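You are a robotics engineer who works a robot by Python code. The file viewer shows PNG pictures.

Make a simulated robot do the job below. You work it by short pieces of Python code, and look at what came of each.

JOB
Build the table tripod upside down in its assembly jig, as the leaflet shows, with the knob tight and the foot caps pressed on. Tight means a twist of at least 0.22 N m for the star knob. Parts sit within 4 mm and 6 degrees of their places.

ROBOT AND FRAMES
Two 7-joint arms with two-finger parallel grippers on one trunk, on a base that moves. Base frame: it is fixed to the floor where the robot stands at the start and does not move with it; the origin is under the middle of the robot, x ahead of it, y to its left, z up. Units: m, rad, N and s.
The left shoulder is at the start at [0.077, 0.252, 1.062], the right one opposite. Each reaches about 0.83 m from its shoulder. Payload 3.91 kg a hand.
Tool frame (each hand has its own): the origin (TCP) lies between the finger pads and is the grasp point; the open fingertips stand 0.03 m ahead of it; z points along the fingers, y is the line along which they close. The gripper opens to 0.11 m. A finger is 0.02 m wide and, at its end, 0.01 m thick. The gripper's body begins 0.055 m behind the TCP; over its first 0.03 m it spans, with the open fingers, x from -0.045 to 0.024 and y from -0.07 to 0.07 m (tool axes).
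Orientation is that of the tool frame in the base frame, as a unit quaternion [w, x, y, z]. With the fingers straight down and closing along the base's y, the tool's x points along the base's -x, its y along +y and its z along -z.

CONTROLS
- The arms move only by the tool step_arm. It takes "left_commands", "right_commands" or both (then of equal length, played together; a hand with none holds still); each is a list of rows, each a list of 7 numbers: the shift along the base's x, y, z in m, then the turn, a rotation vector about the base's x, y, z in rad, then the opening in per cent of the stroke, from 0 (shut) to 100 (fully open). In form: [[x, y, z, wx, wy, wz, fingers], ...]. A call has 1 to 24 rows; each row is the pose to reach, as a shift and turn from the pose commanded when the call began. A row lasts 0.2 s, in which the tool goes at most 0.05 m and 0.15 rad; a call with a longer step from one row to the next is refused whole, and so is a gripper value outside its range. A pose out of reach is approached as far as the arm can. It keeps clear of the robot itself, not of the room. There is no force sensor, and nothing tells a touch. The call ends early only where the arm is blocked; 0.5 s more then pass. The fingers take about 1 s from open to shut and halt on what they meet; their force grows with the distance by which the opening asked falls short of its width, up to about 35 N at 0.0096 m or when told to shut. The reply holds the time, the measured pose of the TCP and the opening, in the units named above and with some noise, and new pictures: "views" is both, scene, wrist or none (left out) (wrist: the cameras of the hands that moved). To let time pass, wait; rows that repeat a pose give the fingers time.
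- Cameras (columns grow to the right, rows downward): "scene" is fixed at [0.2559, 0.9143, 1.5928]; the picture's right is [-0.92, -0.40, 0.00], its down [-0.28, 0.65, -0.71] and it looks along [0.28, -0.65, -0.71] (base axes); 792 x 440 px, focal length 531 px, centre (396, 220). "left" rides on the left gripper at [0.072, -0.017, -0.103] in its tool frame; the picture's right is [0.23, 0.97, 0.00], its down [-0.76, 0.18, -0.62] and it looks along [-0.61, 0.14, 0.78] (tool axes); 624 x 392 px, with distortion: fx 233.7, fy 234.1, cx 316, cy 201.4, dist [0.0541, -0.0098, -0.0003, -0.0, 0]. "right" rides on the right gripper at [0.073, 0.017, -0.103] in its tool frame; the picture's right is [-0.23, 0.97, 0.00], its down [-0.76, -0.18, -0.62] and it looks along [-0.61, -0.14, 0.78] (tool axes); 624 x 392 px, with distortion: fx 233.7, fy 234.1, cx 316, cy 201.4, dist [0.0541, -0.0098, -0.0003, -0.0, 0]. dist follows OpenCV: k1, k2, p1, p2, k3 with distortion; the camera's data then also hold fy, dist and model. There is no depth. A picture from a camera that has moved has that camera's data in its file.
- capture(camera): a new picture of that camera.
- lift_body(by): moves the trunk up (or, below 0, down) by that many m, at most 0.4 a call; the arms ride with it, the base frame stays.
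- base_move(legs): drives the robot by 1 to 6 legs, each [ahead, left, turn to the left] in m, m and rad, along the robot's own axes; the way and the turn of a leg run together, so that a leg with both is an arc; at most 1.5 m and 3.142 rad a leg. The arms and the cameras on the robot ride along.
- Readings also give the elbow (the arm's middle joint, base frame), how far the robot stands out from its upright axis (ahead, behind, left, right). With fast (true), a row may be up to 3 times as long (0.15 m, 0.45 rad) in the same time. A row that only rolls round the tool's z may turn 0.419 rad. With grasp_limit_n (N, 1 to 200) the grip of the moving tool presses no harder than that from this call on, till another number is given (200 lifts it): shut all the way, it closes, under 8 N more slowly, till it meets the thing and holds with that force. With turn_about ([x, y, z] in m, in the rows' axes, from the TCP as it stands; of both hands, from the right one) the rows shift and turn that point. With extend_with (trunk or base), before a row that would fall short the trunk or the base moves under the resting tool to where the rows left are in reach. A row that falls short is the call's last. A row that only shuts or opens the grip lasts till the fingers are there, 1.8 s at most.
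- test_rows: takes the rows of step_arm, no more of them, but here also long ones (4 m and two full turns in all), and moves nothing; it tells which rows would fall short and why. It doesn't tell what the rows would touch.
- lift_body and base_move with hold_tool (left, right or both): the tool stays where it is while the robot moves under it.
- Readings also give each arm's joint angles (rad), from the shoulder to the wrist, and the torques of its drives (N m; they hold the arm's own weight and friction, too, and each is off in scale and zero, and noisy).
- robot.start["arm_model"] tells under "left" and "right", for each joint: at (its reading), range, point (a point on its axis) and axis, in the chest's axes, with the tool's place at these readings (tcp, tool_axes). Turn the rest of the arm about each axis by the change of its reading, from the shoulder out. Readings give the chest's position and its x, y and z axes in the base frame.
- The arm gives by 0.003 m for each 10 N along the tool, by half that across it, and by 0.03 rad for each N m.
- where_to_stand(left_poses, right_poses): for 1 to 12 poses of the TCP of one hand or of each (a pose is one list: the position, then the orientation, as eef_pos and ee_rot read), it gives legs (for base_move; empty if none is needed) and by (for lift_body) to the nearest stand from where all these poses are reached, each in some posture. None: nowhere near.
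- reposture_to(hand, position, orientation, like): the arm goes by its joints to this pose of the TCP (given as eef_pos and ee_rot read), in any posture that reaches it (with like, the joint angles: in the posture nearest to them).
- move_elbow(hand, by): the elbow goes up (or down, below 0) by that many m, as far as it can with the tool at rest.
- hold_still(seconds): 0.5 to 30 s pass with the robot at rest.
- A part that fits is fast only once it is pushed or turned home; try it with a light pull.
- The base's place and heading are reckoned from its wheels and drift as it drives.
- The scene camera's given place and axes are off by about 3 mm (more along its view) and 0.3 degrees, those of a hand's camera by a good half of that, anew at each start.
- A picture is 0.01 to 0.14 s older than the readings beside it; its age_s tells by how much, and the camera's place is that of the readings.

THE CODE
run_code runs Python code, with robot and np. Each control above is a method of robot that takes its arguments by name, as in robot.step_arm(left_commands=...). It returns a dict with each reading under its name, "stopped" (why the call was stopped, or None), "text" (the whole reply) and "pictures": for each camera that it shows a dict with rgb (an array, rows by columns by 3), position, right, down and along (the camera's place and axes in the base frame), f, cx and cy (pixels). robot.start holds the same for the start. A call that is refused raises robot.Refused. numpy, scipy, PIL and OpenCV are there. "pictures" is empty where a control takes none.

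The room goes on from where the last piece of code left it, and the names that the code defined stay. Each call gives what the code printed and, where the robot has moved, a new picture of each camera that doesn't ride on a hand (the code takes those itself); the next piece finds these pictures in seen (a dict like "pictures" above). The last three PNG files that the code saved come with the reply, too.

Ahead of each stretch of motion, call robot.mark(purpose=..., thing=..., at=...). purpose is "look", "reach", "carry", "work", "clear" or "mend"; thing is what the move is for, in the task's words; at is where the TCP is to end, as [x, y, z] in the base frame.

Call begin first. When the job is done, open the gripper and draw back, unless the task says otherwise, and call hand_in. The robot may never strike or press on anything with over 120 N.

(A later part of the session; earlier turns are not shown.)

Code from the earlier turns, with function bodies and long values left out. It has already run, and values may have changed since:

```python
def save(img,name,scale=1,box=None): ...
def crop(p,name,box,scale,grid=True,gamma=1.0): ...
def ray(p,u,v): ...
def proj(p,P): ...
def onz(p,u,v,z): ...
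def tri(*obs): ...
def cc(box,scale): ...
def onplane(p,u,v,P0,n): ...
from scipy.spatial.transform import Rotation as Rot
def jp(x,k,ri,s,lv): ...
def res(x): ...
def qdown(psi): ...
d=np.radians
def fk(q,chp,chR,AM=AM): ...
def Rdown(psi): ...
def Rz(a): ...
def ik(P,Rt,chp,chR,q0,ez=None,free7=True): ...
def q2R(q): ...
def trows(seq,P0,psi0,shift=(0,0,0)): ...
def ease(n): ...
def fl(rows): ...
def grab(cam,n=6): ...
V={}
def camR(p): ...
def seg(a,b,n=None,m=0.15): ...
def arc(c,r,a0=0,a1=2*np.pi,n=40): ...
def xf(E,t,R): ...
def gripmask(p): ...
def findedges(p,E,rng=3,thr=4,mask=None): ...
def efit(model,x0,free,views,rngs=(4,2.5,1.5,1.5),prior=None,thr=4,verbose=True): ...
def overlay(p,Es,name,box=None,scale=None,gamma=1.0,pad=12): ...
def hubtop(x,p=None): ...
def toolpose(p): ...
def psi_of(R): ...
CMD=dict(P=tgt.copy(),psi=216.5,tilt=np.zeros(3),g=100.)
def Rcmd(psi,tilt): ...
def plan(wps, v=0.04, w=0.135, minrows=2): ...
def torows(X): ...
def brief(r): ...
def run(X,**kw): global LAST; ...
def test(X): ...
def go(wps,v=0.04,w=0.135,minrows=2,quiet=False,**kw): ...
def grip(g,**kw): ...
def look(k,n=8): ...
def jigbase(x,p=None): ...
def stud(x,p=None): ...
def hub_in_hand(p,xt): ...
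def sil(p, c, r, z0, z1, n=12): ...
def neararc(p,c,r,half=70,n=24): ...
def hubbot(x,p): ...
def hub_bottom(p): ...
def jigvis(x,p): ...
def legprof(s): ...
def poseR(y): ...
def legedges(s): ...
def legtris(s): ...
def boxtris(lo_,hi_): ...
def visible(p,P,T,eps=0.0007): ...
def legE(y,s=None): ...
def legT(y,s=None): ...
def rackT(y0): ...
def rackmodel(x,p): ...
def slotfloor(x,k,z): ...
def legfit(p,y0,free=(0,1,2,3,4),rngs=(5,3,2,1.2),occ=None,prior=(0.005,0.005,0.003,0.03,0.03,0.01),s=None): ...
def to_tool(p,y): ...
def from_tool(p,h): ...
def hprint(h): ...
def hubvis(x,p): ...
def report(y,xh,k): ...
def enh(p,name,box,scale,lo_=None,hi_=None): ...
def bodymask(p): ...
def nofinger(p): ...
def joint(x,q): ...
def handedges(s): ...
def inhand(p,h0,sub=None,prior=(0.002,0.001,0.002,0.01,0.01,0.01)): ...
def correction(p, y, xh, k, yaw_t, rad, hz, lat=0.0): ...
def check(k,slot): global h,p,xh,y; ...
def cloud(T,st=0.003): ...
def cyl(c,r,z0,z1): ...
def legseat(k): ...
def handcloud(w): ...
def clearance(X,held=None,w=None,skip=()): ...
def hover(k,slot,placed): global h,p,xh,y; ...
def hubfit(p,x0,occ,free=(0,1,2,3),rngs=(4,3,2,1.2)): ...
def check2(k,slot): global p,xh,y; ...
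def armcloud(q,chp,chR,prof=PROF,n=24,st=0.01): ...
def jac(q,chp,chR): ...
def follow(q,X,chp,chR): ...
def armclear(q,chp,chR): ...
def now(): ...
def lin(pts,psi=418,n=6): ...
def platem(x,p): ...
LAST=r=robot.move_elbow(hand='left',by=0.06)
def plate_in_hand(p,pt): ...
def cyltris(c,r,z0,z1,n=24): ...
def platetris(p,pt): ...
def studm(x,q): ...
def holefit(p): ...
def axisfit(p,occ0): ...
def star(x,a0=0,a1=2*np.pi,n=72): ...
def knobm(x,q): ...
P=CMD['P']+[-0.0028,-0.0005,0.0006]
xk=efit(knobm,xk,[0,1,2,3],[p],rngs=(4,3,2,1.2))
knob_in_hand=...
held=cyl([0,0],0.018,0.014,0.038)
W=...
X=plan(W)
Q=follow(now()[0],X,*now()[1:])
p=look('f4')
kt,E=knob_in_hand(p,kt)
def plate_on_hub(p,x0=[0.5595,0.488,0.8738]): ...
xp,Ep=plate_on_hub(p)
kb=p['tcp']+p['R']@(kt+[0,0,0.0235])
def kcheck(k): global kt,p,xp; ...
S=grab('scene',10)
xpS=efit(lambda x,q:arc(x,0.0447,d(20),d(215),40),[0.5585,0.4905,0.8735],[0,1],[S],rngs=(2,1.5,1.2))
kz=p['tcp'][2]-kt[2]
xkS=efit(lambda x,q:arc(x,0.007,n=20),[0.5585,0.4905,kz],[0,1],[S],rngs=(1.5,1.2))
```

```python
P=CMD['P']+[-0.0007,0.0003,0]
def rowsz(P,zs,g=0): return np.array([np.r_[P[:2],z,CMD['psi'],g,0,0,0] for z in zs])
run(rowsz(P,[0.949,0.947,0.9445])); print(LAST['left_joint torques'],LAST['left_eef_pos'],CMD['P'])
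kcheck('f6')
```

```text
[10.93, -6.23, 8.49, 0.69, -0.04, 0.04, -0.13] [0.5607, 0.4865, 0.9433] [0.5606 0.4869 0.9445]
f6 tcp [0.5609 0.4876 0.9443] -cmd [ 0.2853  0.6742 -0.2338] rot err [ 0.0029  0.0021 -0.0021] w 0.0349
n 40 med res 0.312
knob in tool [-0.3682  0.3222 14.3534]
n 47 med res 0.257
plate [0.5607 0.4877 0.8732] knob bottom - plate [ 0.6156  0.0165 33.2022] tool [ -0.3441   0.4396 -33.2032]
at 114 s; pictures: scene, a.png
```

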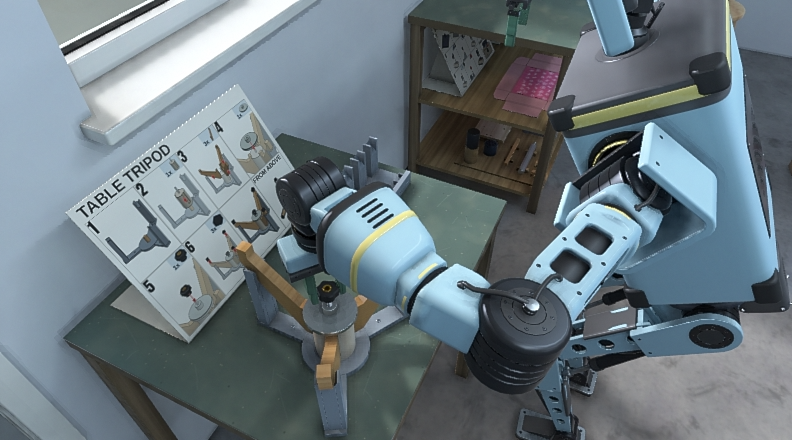

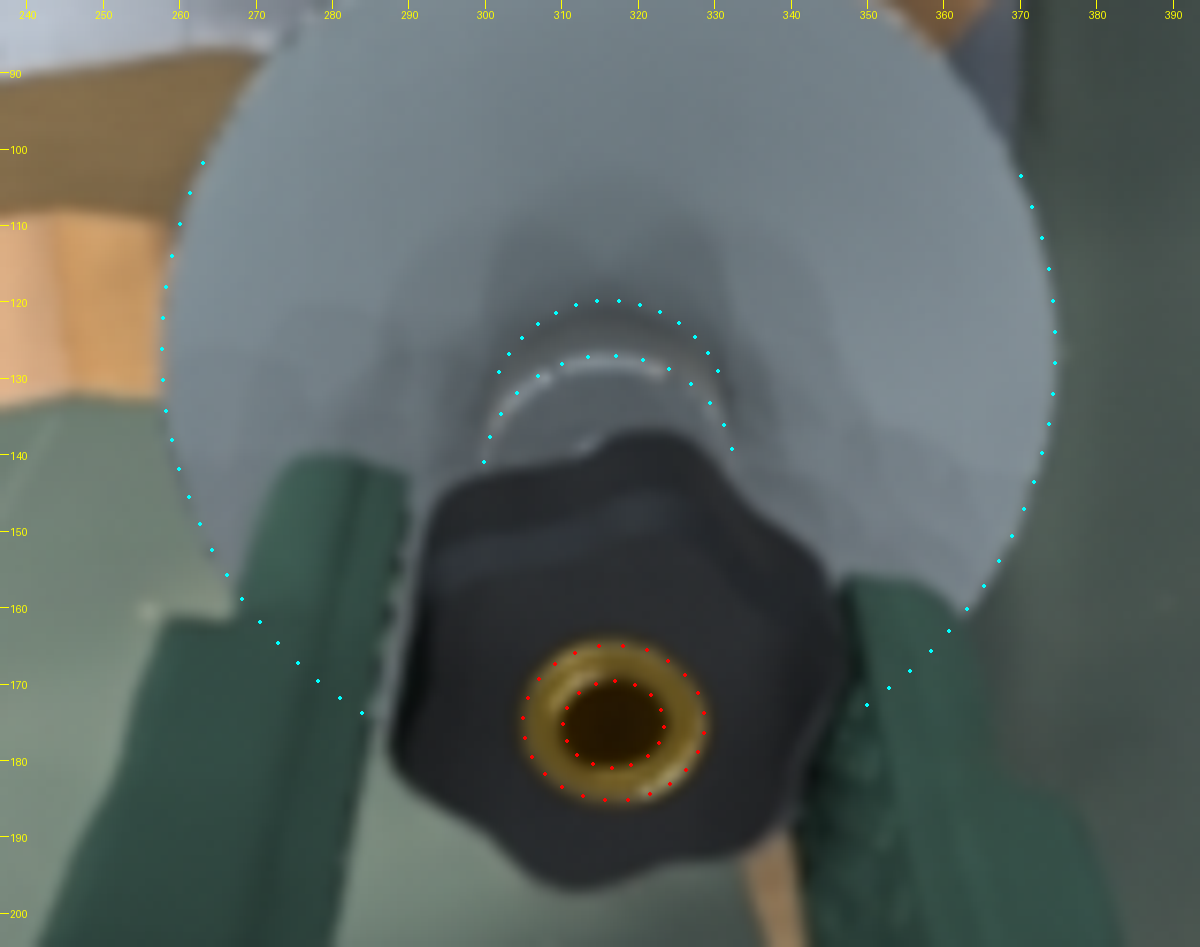

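```python
for i in range(4):
    z=CMD['P'][2]; run(rowsz(CMD['P']+[-0.0001,0,0],[z-0.0025,z-0.005])); pp=robot.capture(camera='left')['pictures']['left']; zc=toolpose(pp)[0][2]
    err=(LAST['left_eef_pos'][2]+zc)/2-CMD['P'][2]; print(CMD['P'][2],round(err*1000,1),LAST['left_joint torques'])
    if err>0.0014 or LAST['left_joint torques'][2]<7.4: break
kcheck('f7')
```

```text
0.9395 -0.2 [10.5, -7.06, 8.58, 0.13, 0.1, 0.23, -0.18]
0.9345 1.5 [10.47, -5.96, 8.21, 0.52, -0.14, 0.21, -0.16]
f7 tcp [0.5603 0.4881 0.9362] -cmd [-0.1497  1.2232  1.6868] rot err [ 0.0038 -0.0002 -0.0012] w 0.0349
n 40 med res 0.306
knob in tool [-0.3748  0.3305 14.3534]
n 35 med res 0.111
plate [0.5608 0.4881 0.8745] knob bottom - plate [ 0.0019  0.2244 23.7906] tool [  0.1978   0.2449 -23.7896]
at 115 s; pictures: scene, a.png
```

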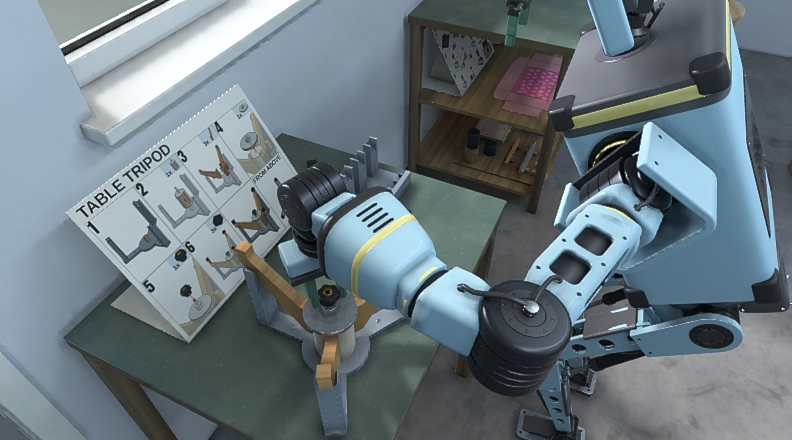

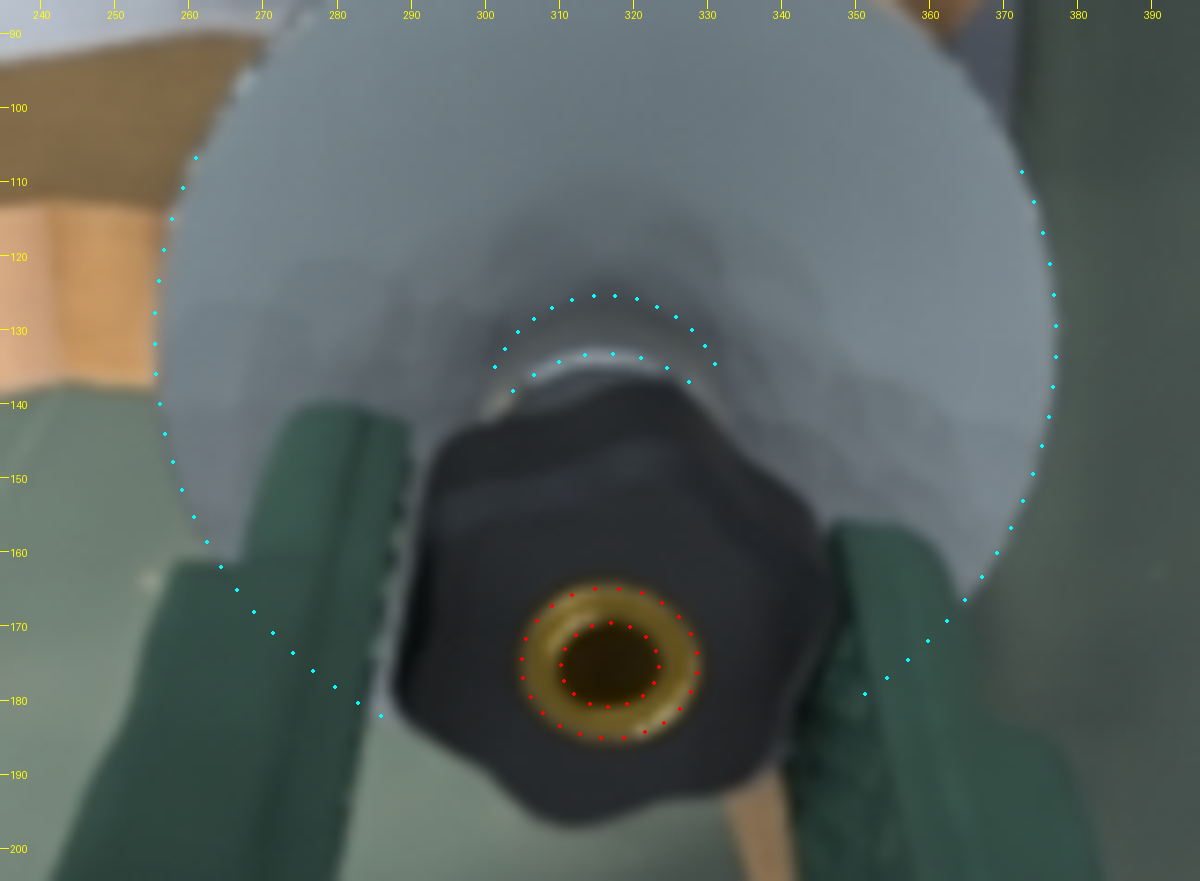

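```python
for i in range(3):
    z=CMD['P'][2]; run(rowsz(CMD['P'],[z-0.002,z-0.004])); print(CMD['P'][2],LAST['left_eef_pos'],LAST['left_joint torques'])
    kcheck('f8%d'%i); gap=(p['tcp'][2]-kt[2]-0.0235-xp[2]); exp=CMD['P'][2]-0.9445+0.0332; print('lag',(gap-exp)*1000)
    if gap-exp>0.0016: break
```

```text
0.9305 [0.5592, 0.4863, 0.9314] [10.61, -5.79, 8.06, 0.72, -0.18, 0.2, -0.13]
f80 tcp [0.5599 0.4877 0.9308] -cmd [-0.4703  0.804   0.3168] rot err [ 0.002   0.0018 -0.0017] w 0.0349
n 40 med res 0.314
knob in tool [-0.3759  0.3215 14.3534]
n 33 med res 0.153
plate [0.5599 0.4879 0.8735] knob bottom - plate [ 0.4838 -0.1097 19.445 ] tool [ -0.3893   0.2343 -19.446 ]
lag 0.2457798571500261
0.9265 [0.5603, 0.4875, 0.9298] [7.82, -6.23, 6.31, 0.93, 0.07, -0.05, -0.16]
f81 tcp [0.5606 0.4882 0.9283] -cmd [0.1862 1.2708 1.79  ] rot err [ 0.004  -0.0019 -0.0023] w 0.0349
n 40 med res 0.32
knob in tool [-0.3514  0.312  14.3534]
n 35 med res 0.198
plate [0.5607 0.4887 0.8727] knob bottom - plate [ 0.4316 -0.3853 17.7445] tool [ -0.5579   0.059  -17.745 ]
lag 2.543175330019916
at 116 s; pictures: scene, a.png
```

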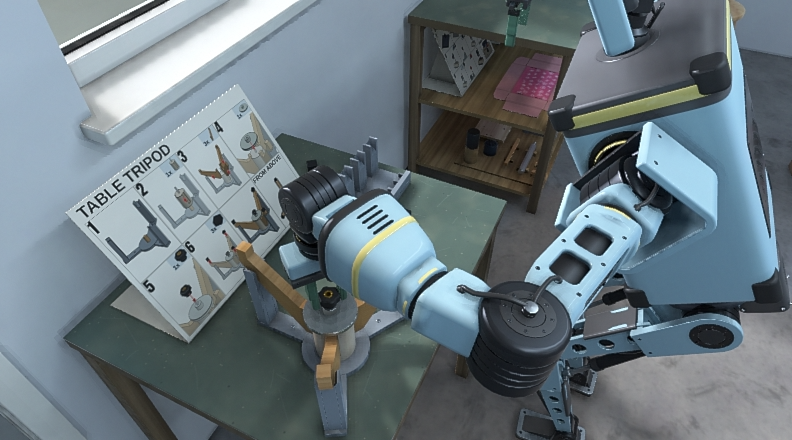

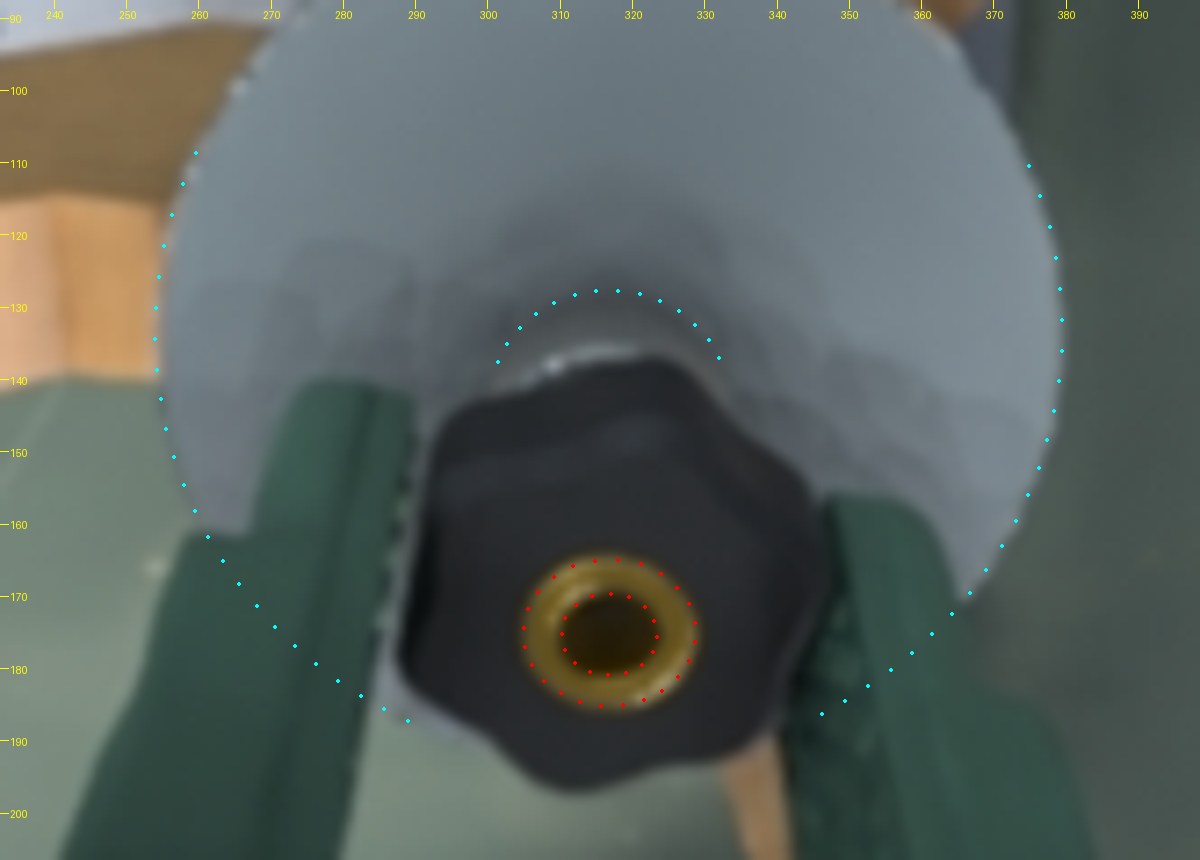

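```python
robot.mark(purpose='work',thing='star knob, screwing it tight',at=[float(v) for v in CMD['P']])
def roll(deg,g=0,step=22.5):
    n=int(np.ceil(abs(deg)/step)); ps=CMD['psi']
    return run(np.array([np.r_[CMD['P'],ps+deg*(i+1)/n,g,0,0,0] for i in range(n)]))
def kstate(k,show=True):
    global p,xp,xk
    p=V[k]=grab('left',6); p['tcp'],p['R']=toolpose(p)
    import io,contextlib
    with contextlib.redirect_stdout(io.StringIO()):
        kt_,E=knob_in_hand(p,kt); xp,Ep=plate_on_hub(p)
    kb=p['tcp']+p['R']@(kt_+[0,0,0.0235])
    print(k,'psi',round(CMD['psi'],1),'meas',round(psi_of(q2R(LAST['left_ee_rot'])),1),'q7',LAST['left_joint angles'][6],'tau',LAST['left_joint torques'],'z',LAST['left_eef_pos'][2],'knob in tool',(kt_[:2]*1000).round(1),'off',((kb-xp)*1000-[0,0,14]).round(2))
    if show: overlay(p,[E,Ep],'a.png',box=(220,60,420,220),gamma=0.7)
for i in range(2):
    roll(-90); kstate('g%d'%i)
    if abs(LAST['left_joint torques'][6]+0.15)>0.15: break
```

```text
g0 psi 410.0 meas 50.3 q7 1.258 tau [9.14, -6.95, 7.44, 0.46, -0.7, -1.04, -0.15] z 0.9298 knob in tool [-0.4  0.2] off [ 0.56 -0.47  4.54]
g1 psi 320.0 meas 320.6 q7 -0.307 tau [8.76, -7.21, 7.31, 1.49, 0.24, -1.74, -0.2] z 0.9291 knob in tool [-0.2  0.2] off [-0.17 -1.08  3.52]
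at 119 s; pictures: scene, a.png
```

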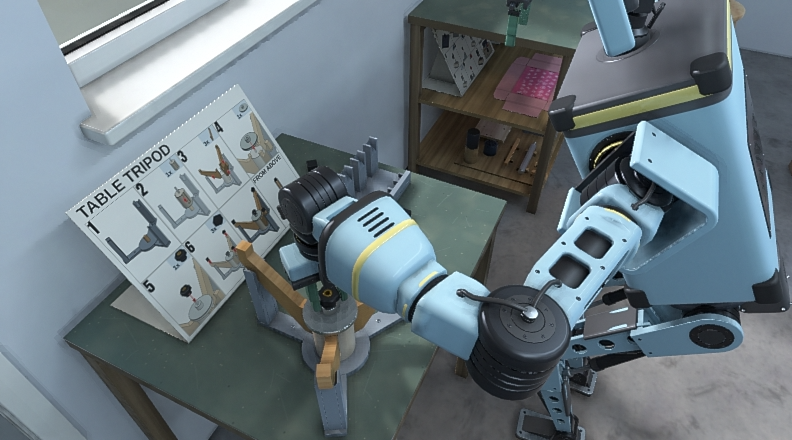

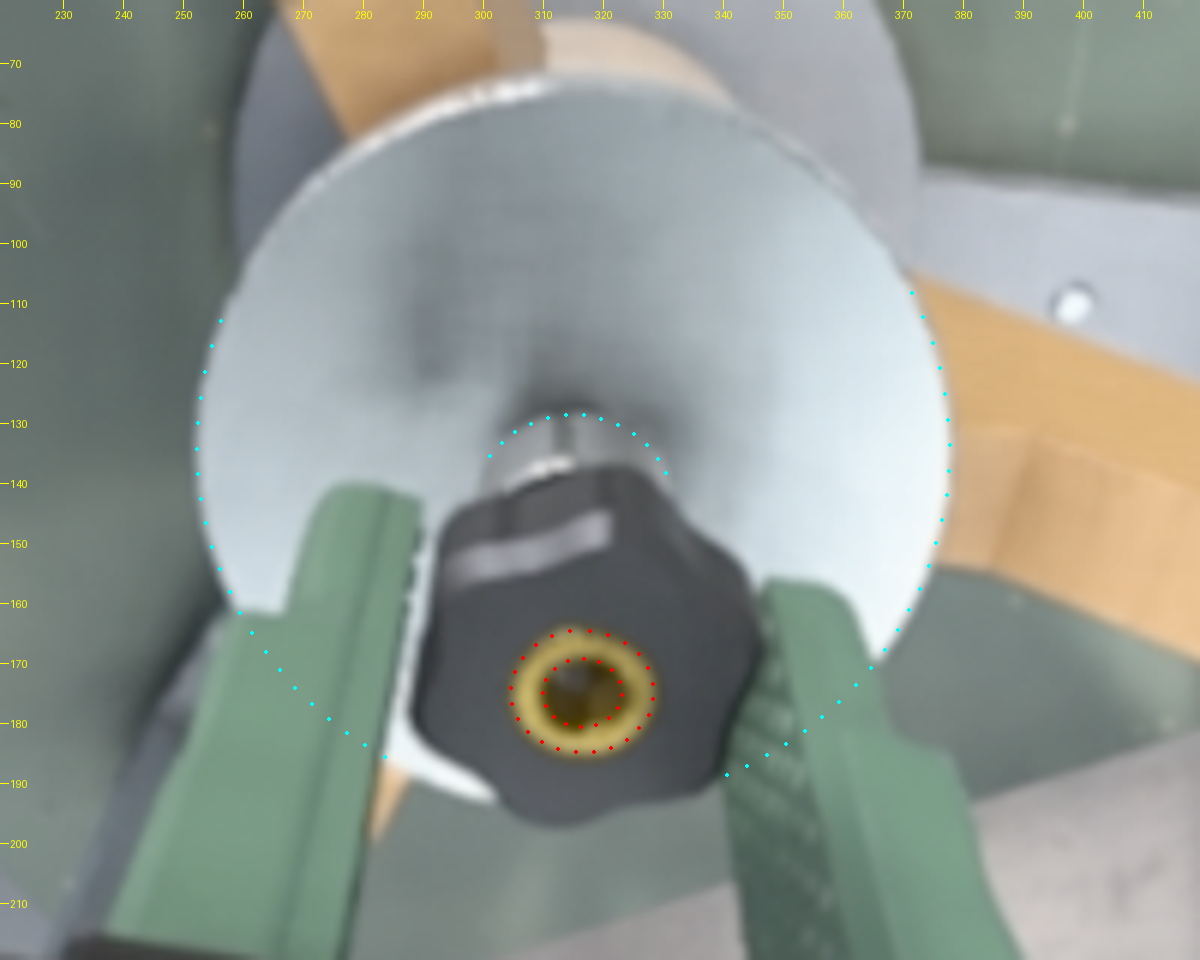

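```python
TAU0=np.mean([[10.93,-6.23,8.49,0.69,-0.04,0.04,-0.13],[10.5,-7.06,8.58,0.13,0.1,0.23,-0.18],[10.47,-5.96,8.21,0.52,-0.14,0.21,-0.16],[10.61,-5.79,8.06,0.72,-0.18,0.2,-0.13]],0)
def wrench(tau=None,tau0=None,zt=0.025,full=False):
    q,chp,chR=now(); P,R_,J=jac(q,chp,chR); r_=R_[:,2]*zt; Jv=J[:3]+np.cross(J[3:].T,r_).T
    dt=np.array(LAST['left_joint torques'] if tau is None else tau)-(TAU0 if tau0 is None else tau0); sg=np.array([0.5,0.5,0.35,0.3,0.12,0.12,0.05])
    A_=np.c_[Jv.T,J[3:].T] if full else np.c_[Jv.T,J[5]]
    return np.linalg.lstsq(A_/sg[:,None],dt/sg,rcond=None)[0]
print(wrench(),wrench(full=True))
print('g0',wrench([9.14,-6.95,7.44,0.46,-0.7,-1.04,-0.15]),wrench([9.14,-6.95,7.44,0.46,-0.7,-1.04,-0.15],full=True))
print('f81',wrench([7.82,-6.23,6.31,0.93,0.07,-0.05,-0.16]))
print(LAST['left_eef_pos'],CMD['P'],Rot.from_matrix(q2R(LAST['left_ee_rot'])@Rdown(d(CMD['psi'])).T).as_rotvec())
```

```text
[ 7.3551 -4.3688 -8.1203 -0.0463] [ 2.9495 -3.8901 -8.5299 -0.143  -1.0154 -0.0563]
g0 [ 6.1701  0.2861 -6.1739 -0.011 ] [ 4.4902 -0.6872 -6.3904  0.2975 -0.3872 -0.0051]
f81 [ 0.7128 -1.011  -7.     -0.012 ]
[0.5588, 0.4887, 0.9291] [0.5604 0.4869 0.9265] [0.0072 0.008  0.0103]
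at 119 s; pictures: none, as the robot has not moved
```

```python
def roll2(deg,shift,g=0,step=22.5):
    P=CMD['P']+shift; ps=CMD['psi']; f=np.sign(deg)*min(8,abs(deg)); n=int(np.ceil(abs(deg-f)/step))
    return run(np.array([np.r_[P,ps+f,g,0,0,0]]+[np.r_[P,ps+f+(deg-f)*(i+1)/n,g,0,0,0] for i in range(n)]))
roll2(-72,np.array([-0.0011,0.0009,0])); kstate('g2'); print(wrench(),wrench(full=True))
if abs(LAST['left_joint torques'][6]+0.15)<0.15:
    roll(-70); kstate('g3'); print(wrench(),wrench(full=True))
```

```text
g2 psi 248.0 meas 248.2 q7 -1.571 tau [8.31, -5.93, 6.99, 1.71, 0.83, -0.65, -0.21] z 0.9293 knob in tool [-0.3  0.2] off [-0.11 -0.68  3.97]
[ 1.6813 -4.604  -6.428  -0.0449] [-2.5394 -3.0954 -6.8242 -0.4656 -0.9782 -0.063 ]
g3 psi 178.0 meas 178.2 q7 -2.796 tau [8.81, -4.53, 7.08, 0.95, 0.16, 0.04, -0.21] z 0.9284 knob in tool [-0.4  0.3] off [0.15 0.02 3.32]
[-0.1925 -0.6868 -4.4835 -0.0489] [-5.0531  0.4141 -4.9777 -0.344  -1.1272 -0.0608]
at 121 s; pictures: scene, a.png
```

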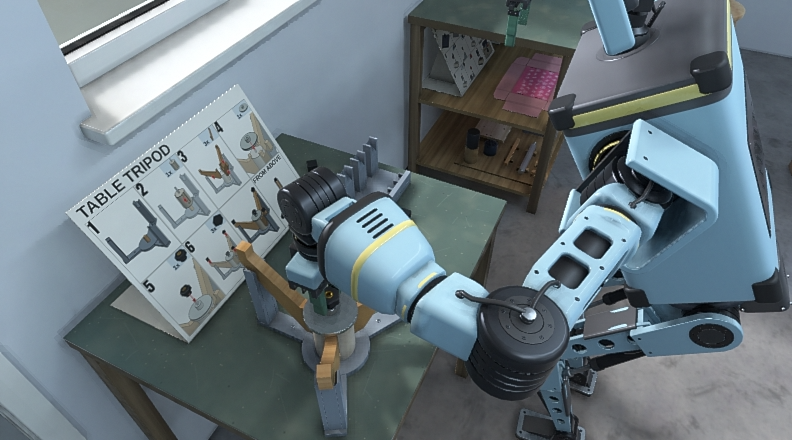

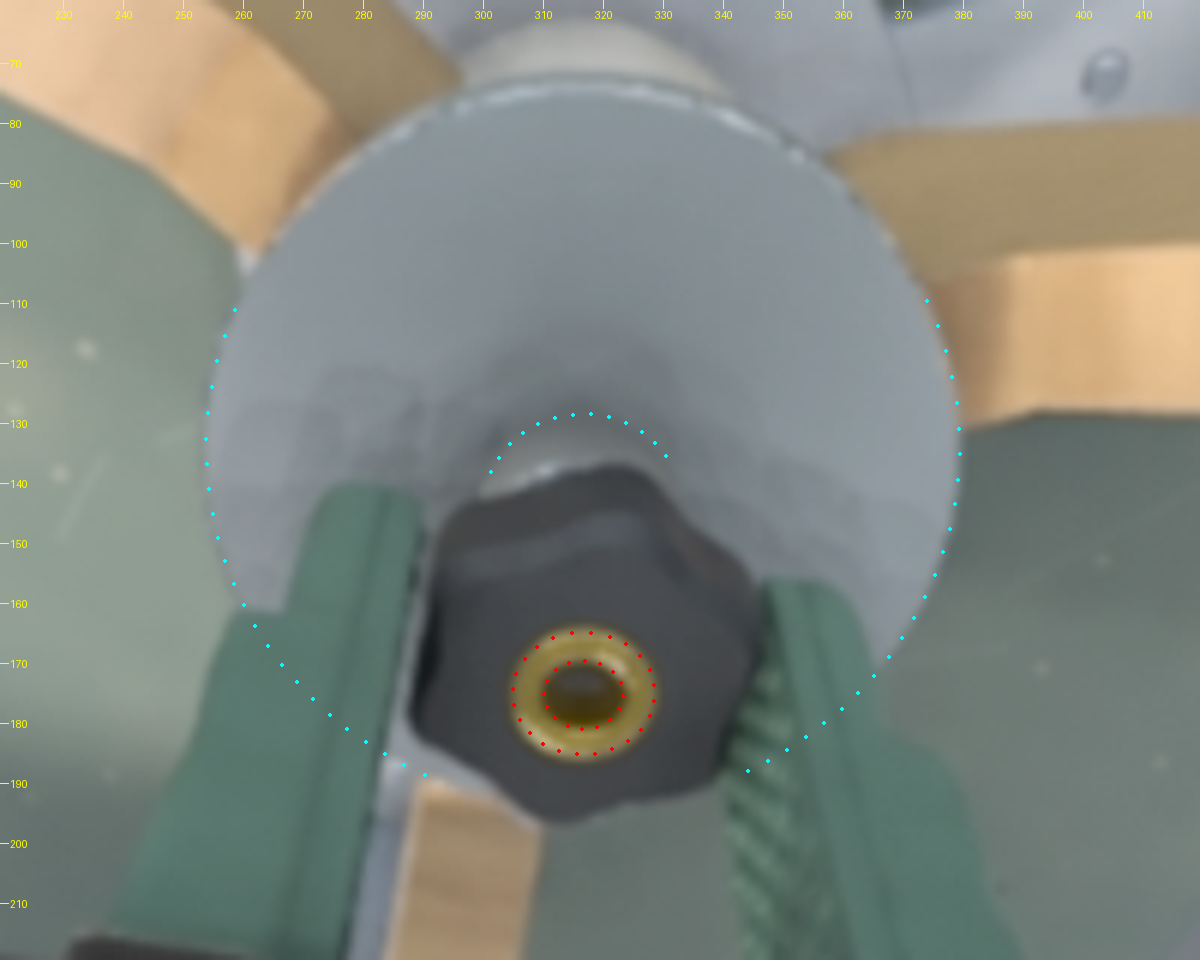

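```python
def regrip(back=320):
    grip(44); roll(back,g=44,step=23.5); grip(0)
def t7(): return LAST['left_joint torques'][6]+0.15
def stroke(k,segs):
    for i,dg in enumerate(segs):
        if i==0: roll2(-dg,np.array([0,0,-0.0007]))
        else: roll(-dg)
        kstate(k+str(i),show=True); print('   wrench',wrench())
        if abs(t7())>0.16: print('resistance'); return True
    return False
regrip()
p=look('h'); xk_=efit(knobm,np.r_[p['tcp']+p['R']@(kt-[0,0,0.002]),d(178),xk[4:]],[0,1,2,3],[p],rngs=(3,2,1.2)); kt=p['R'].T@(xk_[:3]-p['tcp']); print(kt,np.degrees(xk_[3]))
overlay(p,knobm(xk_,p),'b.png',gamma=0.6,pad=30)
stroke('h',[110,105,105])
```

```text
width 0.0488
width 0.0325
h tcp [0.5587 0.4893 0.9268] -cmd [-0.6059  1.4988  0.2575] rot err [ 0.0012 -0.      0.0005] w 0.0325
n 66 med res 0.177
[-0.003   0.0003  0.0137] 176.98432016821263
h0 psi 388.0 meas 27.9 q7 0.864 tau [9.99, -5.53, 8.18, 0.31, -0.38, -0.32, -0.21] z 0.9266 knob in tool [-3.3  0.6] off [-0.96 -1.51  1.55]
   wrench [ 2.4592  0.7125 -2.3298 -0.0556]
h1 psi 283.0 meas 282.9 q7 -0.969 tau [10.81, -5.99, 9.12, 0.86, -0.05, -0.61, -0.2] z 0.9263 knob in tool [-3.2  0.4] off [-0.84  1.27  0.35]
   wrench [ 3.0001 -1.1877 -0.3079 -0.0455]
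h2 psi 178.0 meas 177.8 q7 -2.8 tau [10.44, -5.29, 8.69, 0.74, 0.18, 0.01, -0.2] z 0.9258 knob in tool [-3.1  0.4] off [ 1.21 -0.1   0.64]
   wrench [ 0.0204 -0.8545  0.0702 -0.0385]
at 130 s; pictures: scene, b.png, a.png
```

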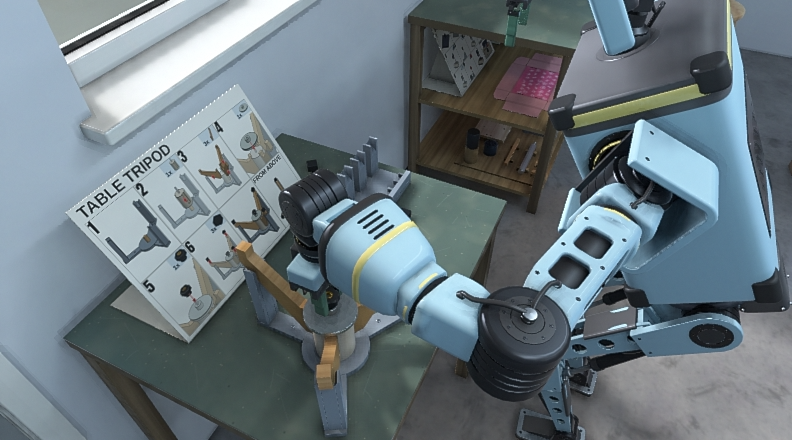

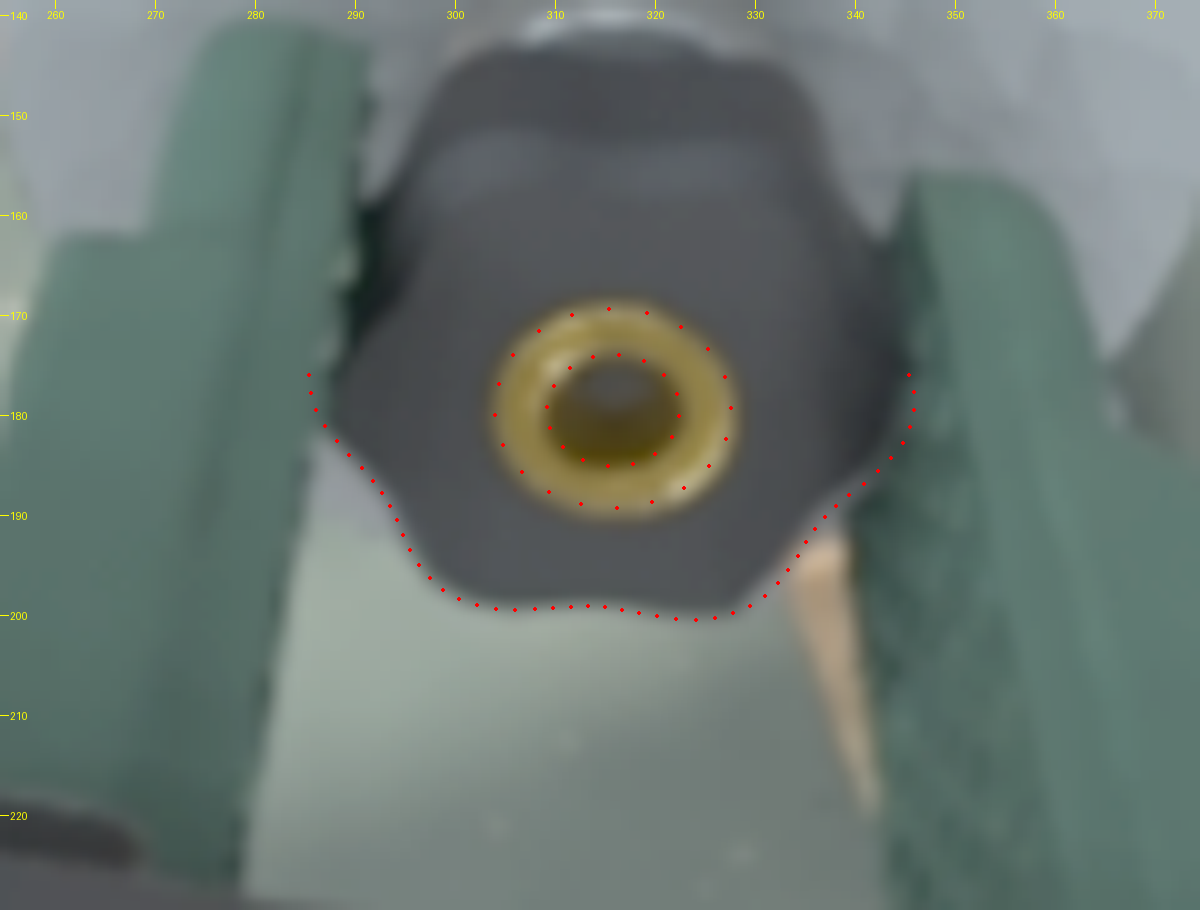

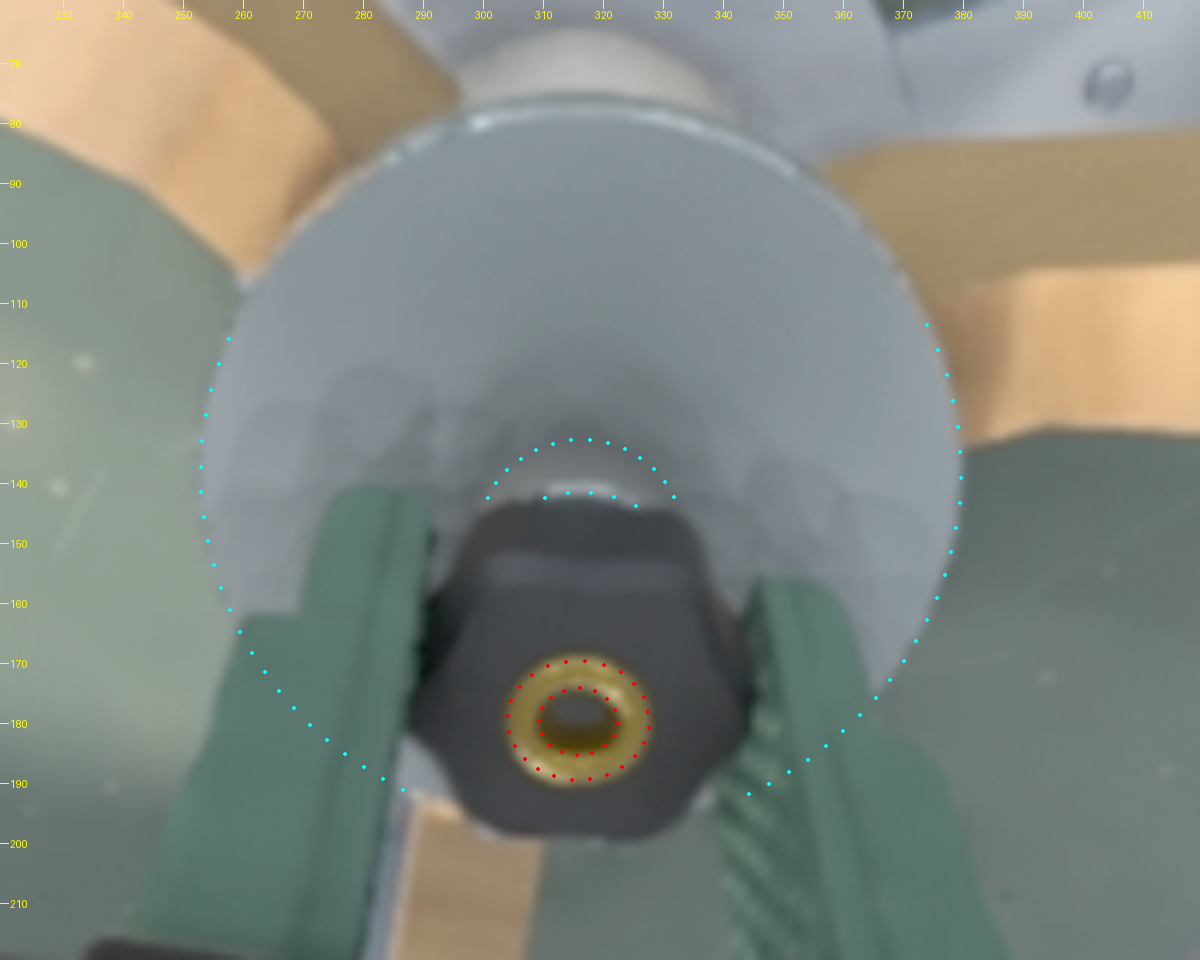

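```python
grip(44); roll2(300,np.array([0,0,-0.0003]),g=44,step=23.5)
p=look('i_open'); xk_=efit(knobm,np.r_[p['tcp']+p['R']@np.array([0,0,0.0125]),d(177+40),xk[4:]],[0,1,2,3],[p],rngs=(4,3,2,1.2)); kt=p['R'].T@(xk_[:3]-p['tcp']); print('knob in tool',kt,np.degrees(xk_[3])%60,LAST['left_joint torques'])
xp,Ep=plate_on_hub(p); print('knob top - plate',(xk_[:3]-xp)*1000)
overlay(p,[knobm(xk_,p),Ep],'b.png',gamma=0.6,pad=10)
S=grab('scene',10); crop(S,'c.png',(305,275,355,325),16,gamma=0.6)
```

```text
width 0.0484
i_open tcp [0.5603 0.4883 0.9268] -cmd [0.9696 0.4927 1.2891] rot err [ 0.0015 -0.0035  0.0038] w 0.0484
n 82 med res 0.156
knob in tool [-0.0021 -0.0002  0.0132] 37.438226916229155 [10.47, -4.65, 8.41, 0.41, 0.07, 0.21, -0.22]
n 30 med res 0.122
knob top - plate [ 0.5247 -1.0166 38.0454]
at 134 s; pictures: scene, b.png, c.png
```

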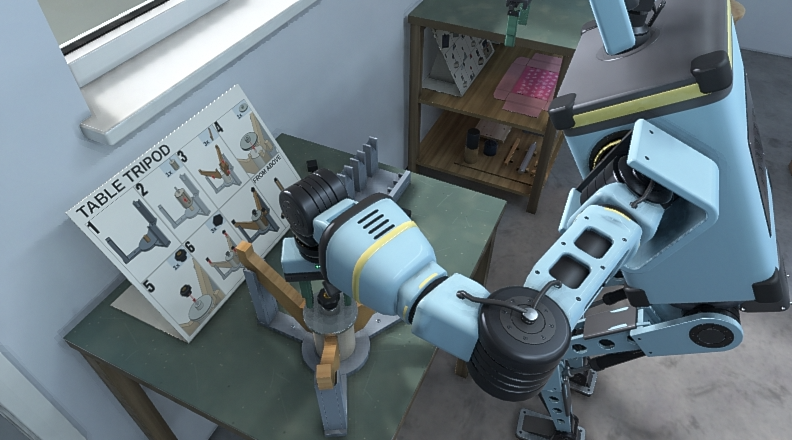

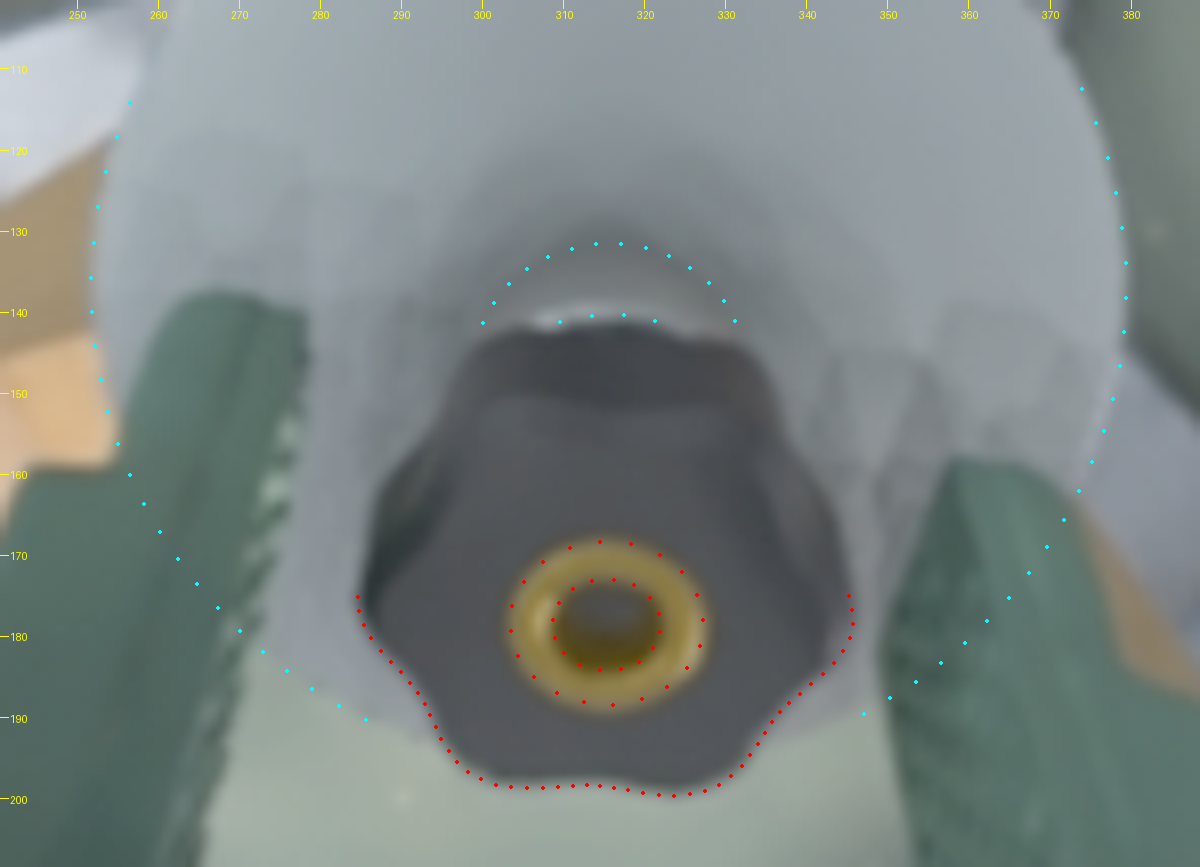

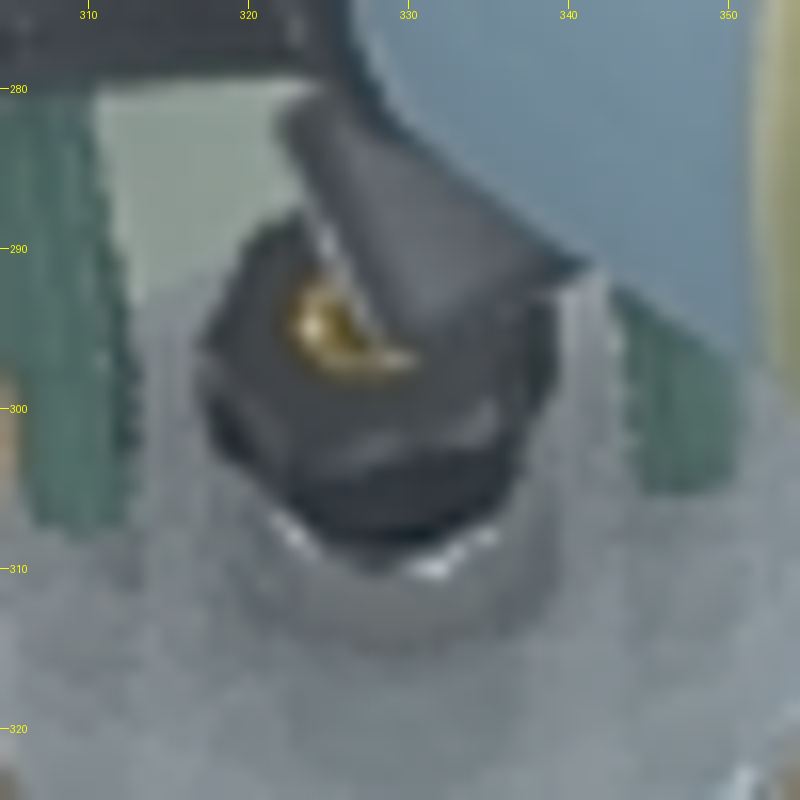

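```python
grip(0,grasp_limit_n=15); print(LAST['left_joint torques'])
def kyaw(p):
    x=efit(knobm,np.r_[p['tcp']+p['R']@kt,d(psi_of(p['R'])+KREL),xk[4:]],[0,1,3],[p],rngs=(3,2,1.2),verbose=False); return (np.degrees(x[3])-psi_of(p['R'])+30)%60-30
KREL=37.4-118
def t7(): return LAST['left_joint torques'][6]+0.19
for i in range(6):
    roll(-50,step=17); kstate('i%d'%i); print('   knob yaw in hand',round(kyaw(p),1),'w',LAST['left_gripper_width'])
    if abs(t7())>0.12: print('resistance'); break
```

```text
width 0.0329
[10.94, -5.53, 8.78, -0.04, -0.32, -0.17, -0.16]
i0 psi 428.0 meas 67.6 q7 1.559 tau [10.94, -5.44, 9.32, 0.08, -0.43, -0.39, -0.21] z 0.9261 knob in tool [-2.4  0.3] off [ 0.43 -0.9   1.37]
   knob yaw in hand -20.9 w 0.0329
i1 psi 378.0 meas 17.7 q7 0.686 tau [10.98, -5.07, 8.94, 0.31, -0.49, -0.41, -0.19] z 0.9255 knob in tool [-2.4  0.6] off [-0.45 -1.14  1.26]
   knob yaw in hand -21.2 w 0.0329
i2 psi 328.0 meas 328.1 q7 -0.18 tau [10.9, -6.88, 9.27, 0.36, -0.12, -0.6, -0.23] z 0.9254 knob in tool [-2.3  0.2] off [-0.91 -0.53  1.06]
   knob yaw in hand -19.9 w 0.0329
i3 psi 278.0 meas 277.7 q7 -1.058 tau [11.5, -5.71, 9.92, 0.73, 0.28, -0.39, -0.19] z 0.9246 knob in tool [-2.3  0.3] off [-0.64  0.48 -0.1 ]
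   knob yaw in hand -21.3 w 0.0329
i4 psi 228.0 meas 228.2 q7 -1.923 tau [12.85, -6.72, 10.68, 1.09, 0.18, -0.12, -0.09] z 0.9243 knob in tool [-2.3  0.3] off [0.51 0.67 0.83]
   knob yaw in hand -21.2 w 0.0327
i5 psi 178.0 meas 177.9 q7 -2.796 tau [13.95, -5.97, 11.12, 0.45, 0.23, -0.18, -0.12] z 0.9253 knob in tool [-2.3  0.3] off [ 1.1  -0.55  0.83]
   knob yaw in hand -23.7 w 0.0327
at 143 s; pictures: scene, a.png
```

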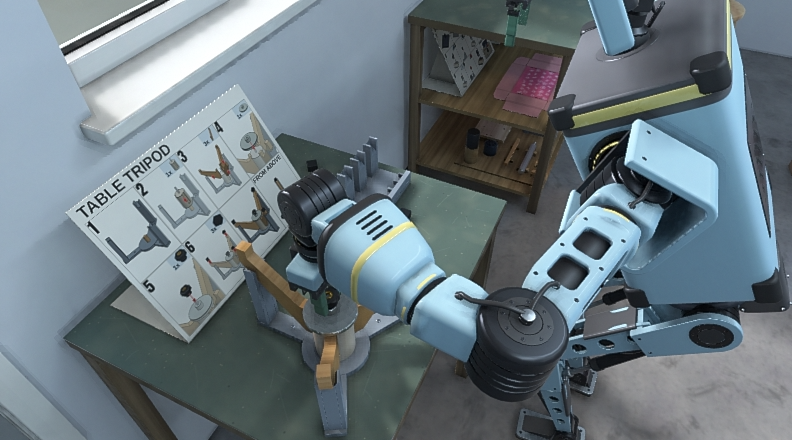

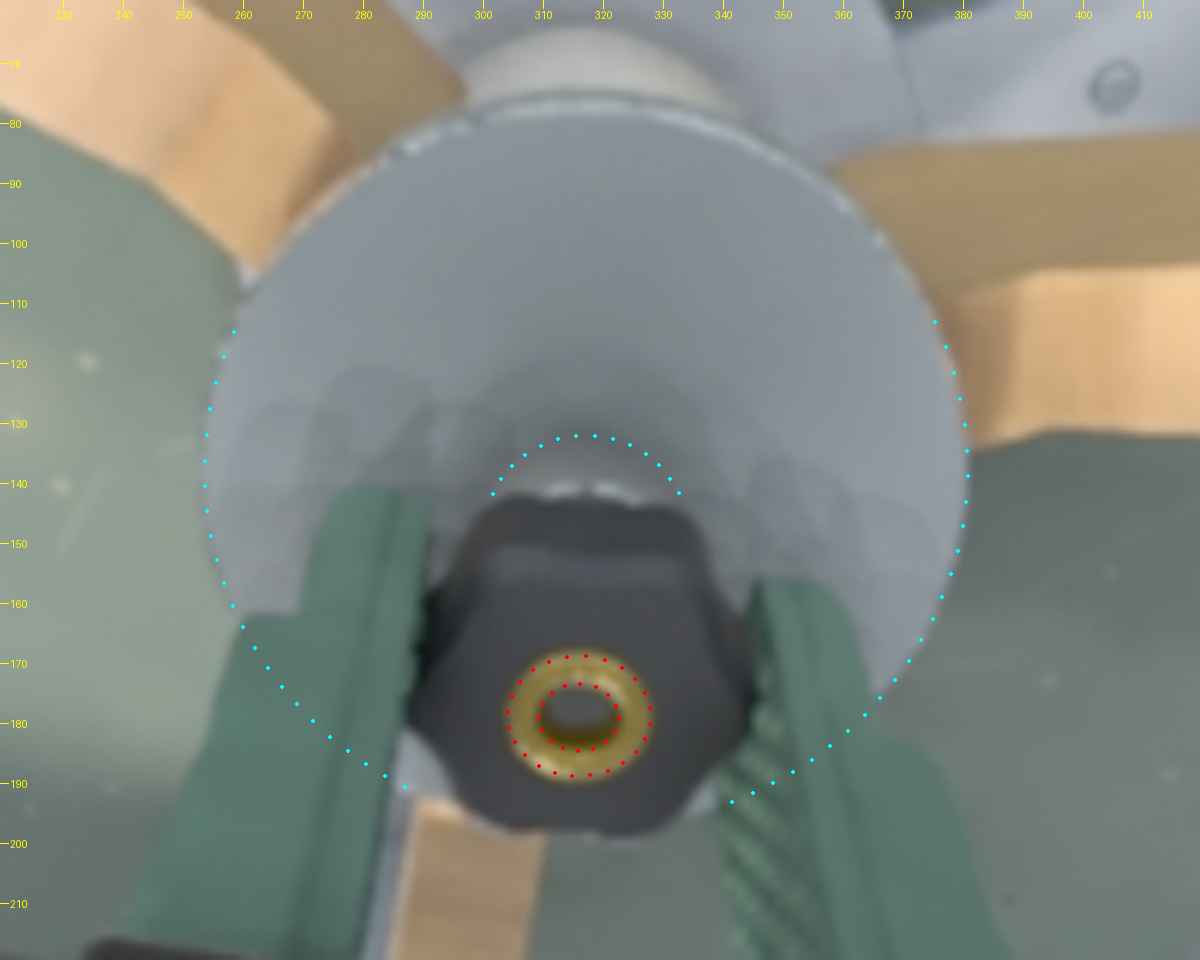

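```python
grip(44); roll2(300,np.array([0,0,-0.0006]),g=44,step=23.5); base=LAST['left_joint torques']; print(base)
grip(0); print(LAST['left_joint torques'])
p=look('j'); xk_=efit(knobm,np.r_[p['tcp']+p['R']@kt,d(psi_of(p['R'])-22),xk[4:]],[0,1,2,3],[p],rngs=(4,3,2,1.2)); kt=p['R'].T@(xk_[:3]-p['tcp']); print('knob in tool',kt); KREL=kyaw(p); print(KREL)
for i in range(6):
    (roll2(-50,np.array([0,0,-0.0005]),step=17) if i in (0,3) else roll(-50,step=17)); kstate('j%d'%i); ky=kyaw(p); print('   knob yaw in hand',round(ky,1),'w',LAST['left_gripper_width'])
    if abs(t7())>0.12 or abs(ky-KREL)>6: print('resistance'); break
```

```text
width 0.049
[10.44, -5.25, 8.73, 0.44, 0.01, 0.06, -0.17]
width 0.0324
[10.43, -5.41, 8.54, 0.46, 0.04, 0.14, -0.14]
j tcp [0.5602 0.4887 0.9255] -cmd [0.9116 0.8684 0.5889] rot err [-0.003  -0.0025  0.0046] w 0.0324
n 65 med res 0.197
knob in tool [-0.0023  0.0003  0.0133]
-22.473432574064773
j0 psi 428.0 meas 68.0 q7 1.566 tau [10.42, -6.79, 8.81, -0.11, -0.38, -0.11, -0.24] z 0.9243 knob in tool [-2.6  0.3] off [ 0.21 -1.58 -0.15]
   knob yaw in hand -22.1 w 0.0324
j1 psi 378.0 meas 17.8 q7 0.688 tau [11.13, -5.65, 9.23, 0.18, -0.4, -0.4, -0.19] z 0.9242 knob in tool [-2.6  0.6] off [-0.87 -1.62  0.01]
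   knob yaw in hand -21.5 w 0.0324
j2 psi 328.0 meas 328.1 q7 -0.18 tau [11.42, -6.15, 9.33, 0.85, -0.08, -0.6, -0.21] z 0.924 knob in tool [-2.6  0.2] off [-1.39 -0.57 -0.28]
   knob yaw in hand -21.2 w 0.0323
j3 psi 278.0 meas 278.0 q7 -1.054 tau [10.61, -5.67, 8.78, 1.48, 0.34, -0.27, -0.17] z 0.9238 knob in tool [-2.7  0.4] off [-1.2   0.7  -1.37]
   knob yaw in hand -22.2 w 0.0323
j4 psi 228.0 meas 227.9 q7 -1.923 tau [10.55, -5.83, 8.93, 1.16, 0.37, -0.23, -0.21] z 0.924 knob in tool [-2.5  0.4] off [ 0.36  0.66 -0.89]
   knob yaw in hand -22.0 w 0.0323
j5 psi 178.0 meas 178.1 q7 -2.794 tau [10.41, -5.5, 8.46, 1.13, 0.48, 0.24, -0.17] z 0.9238 knob in tool [-2.6  0.4] off [ 0.88 -0.48 -0.47]
   knob yaw in hand -23.3 w 0.0323
at 155 s; pictures: scene, a.png
```

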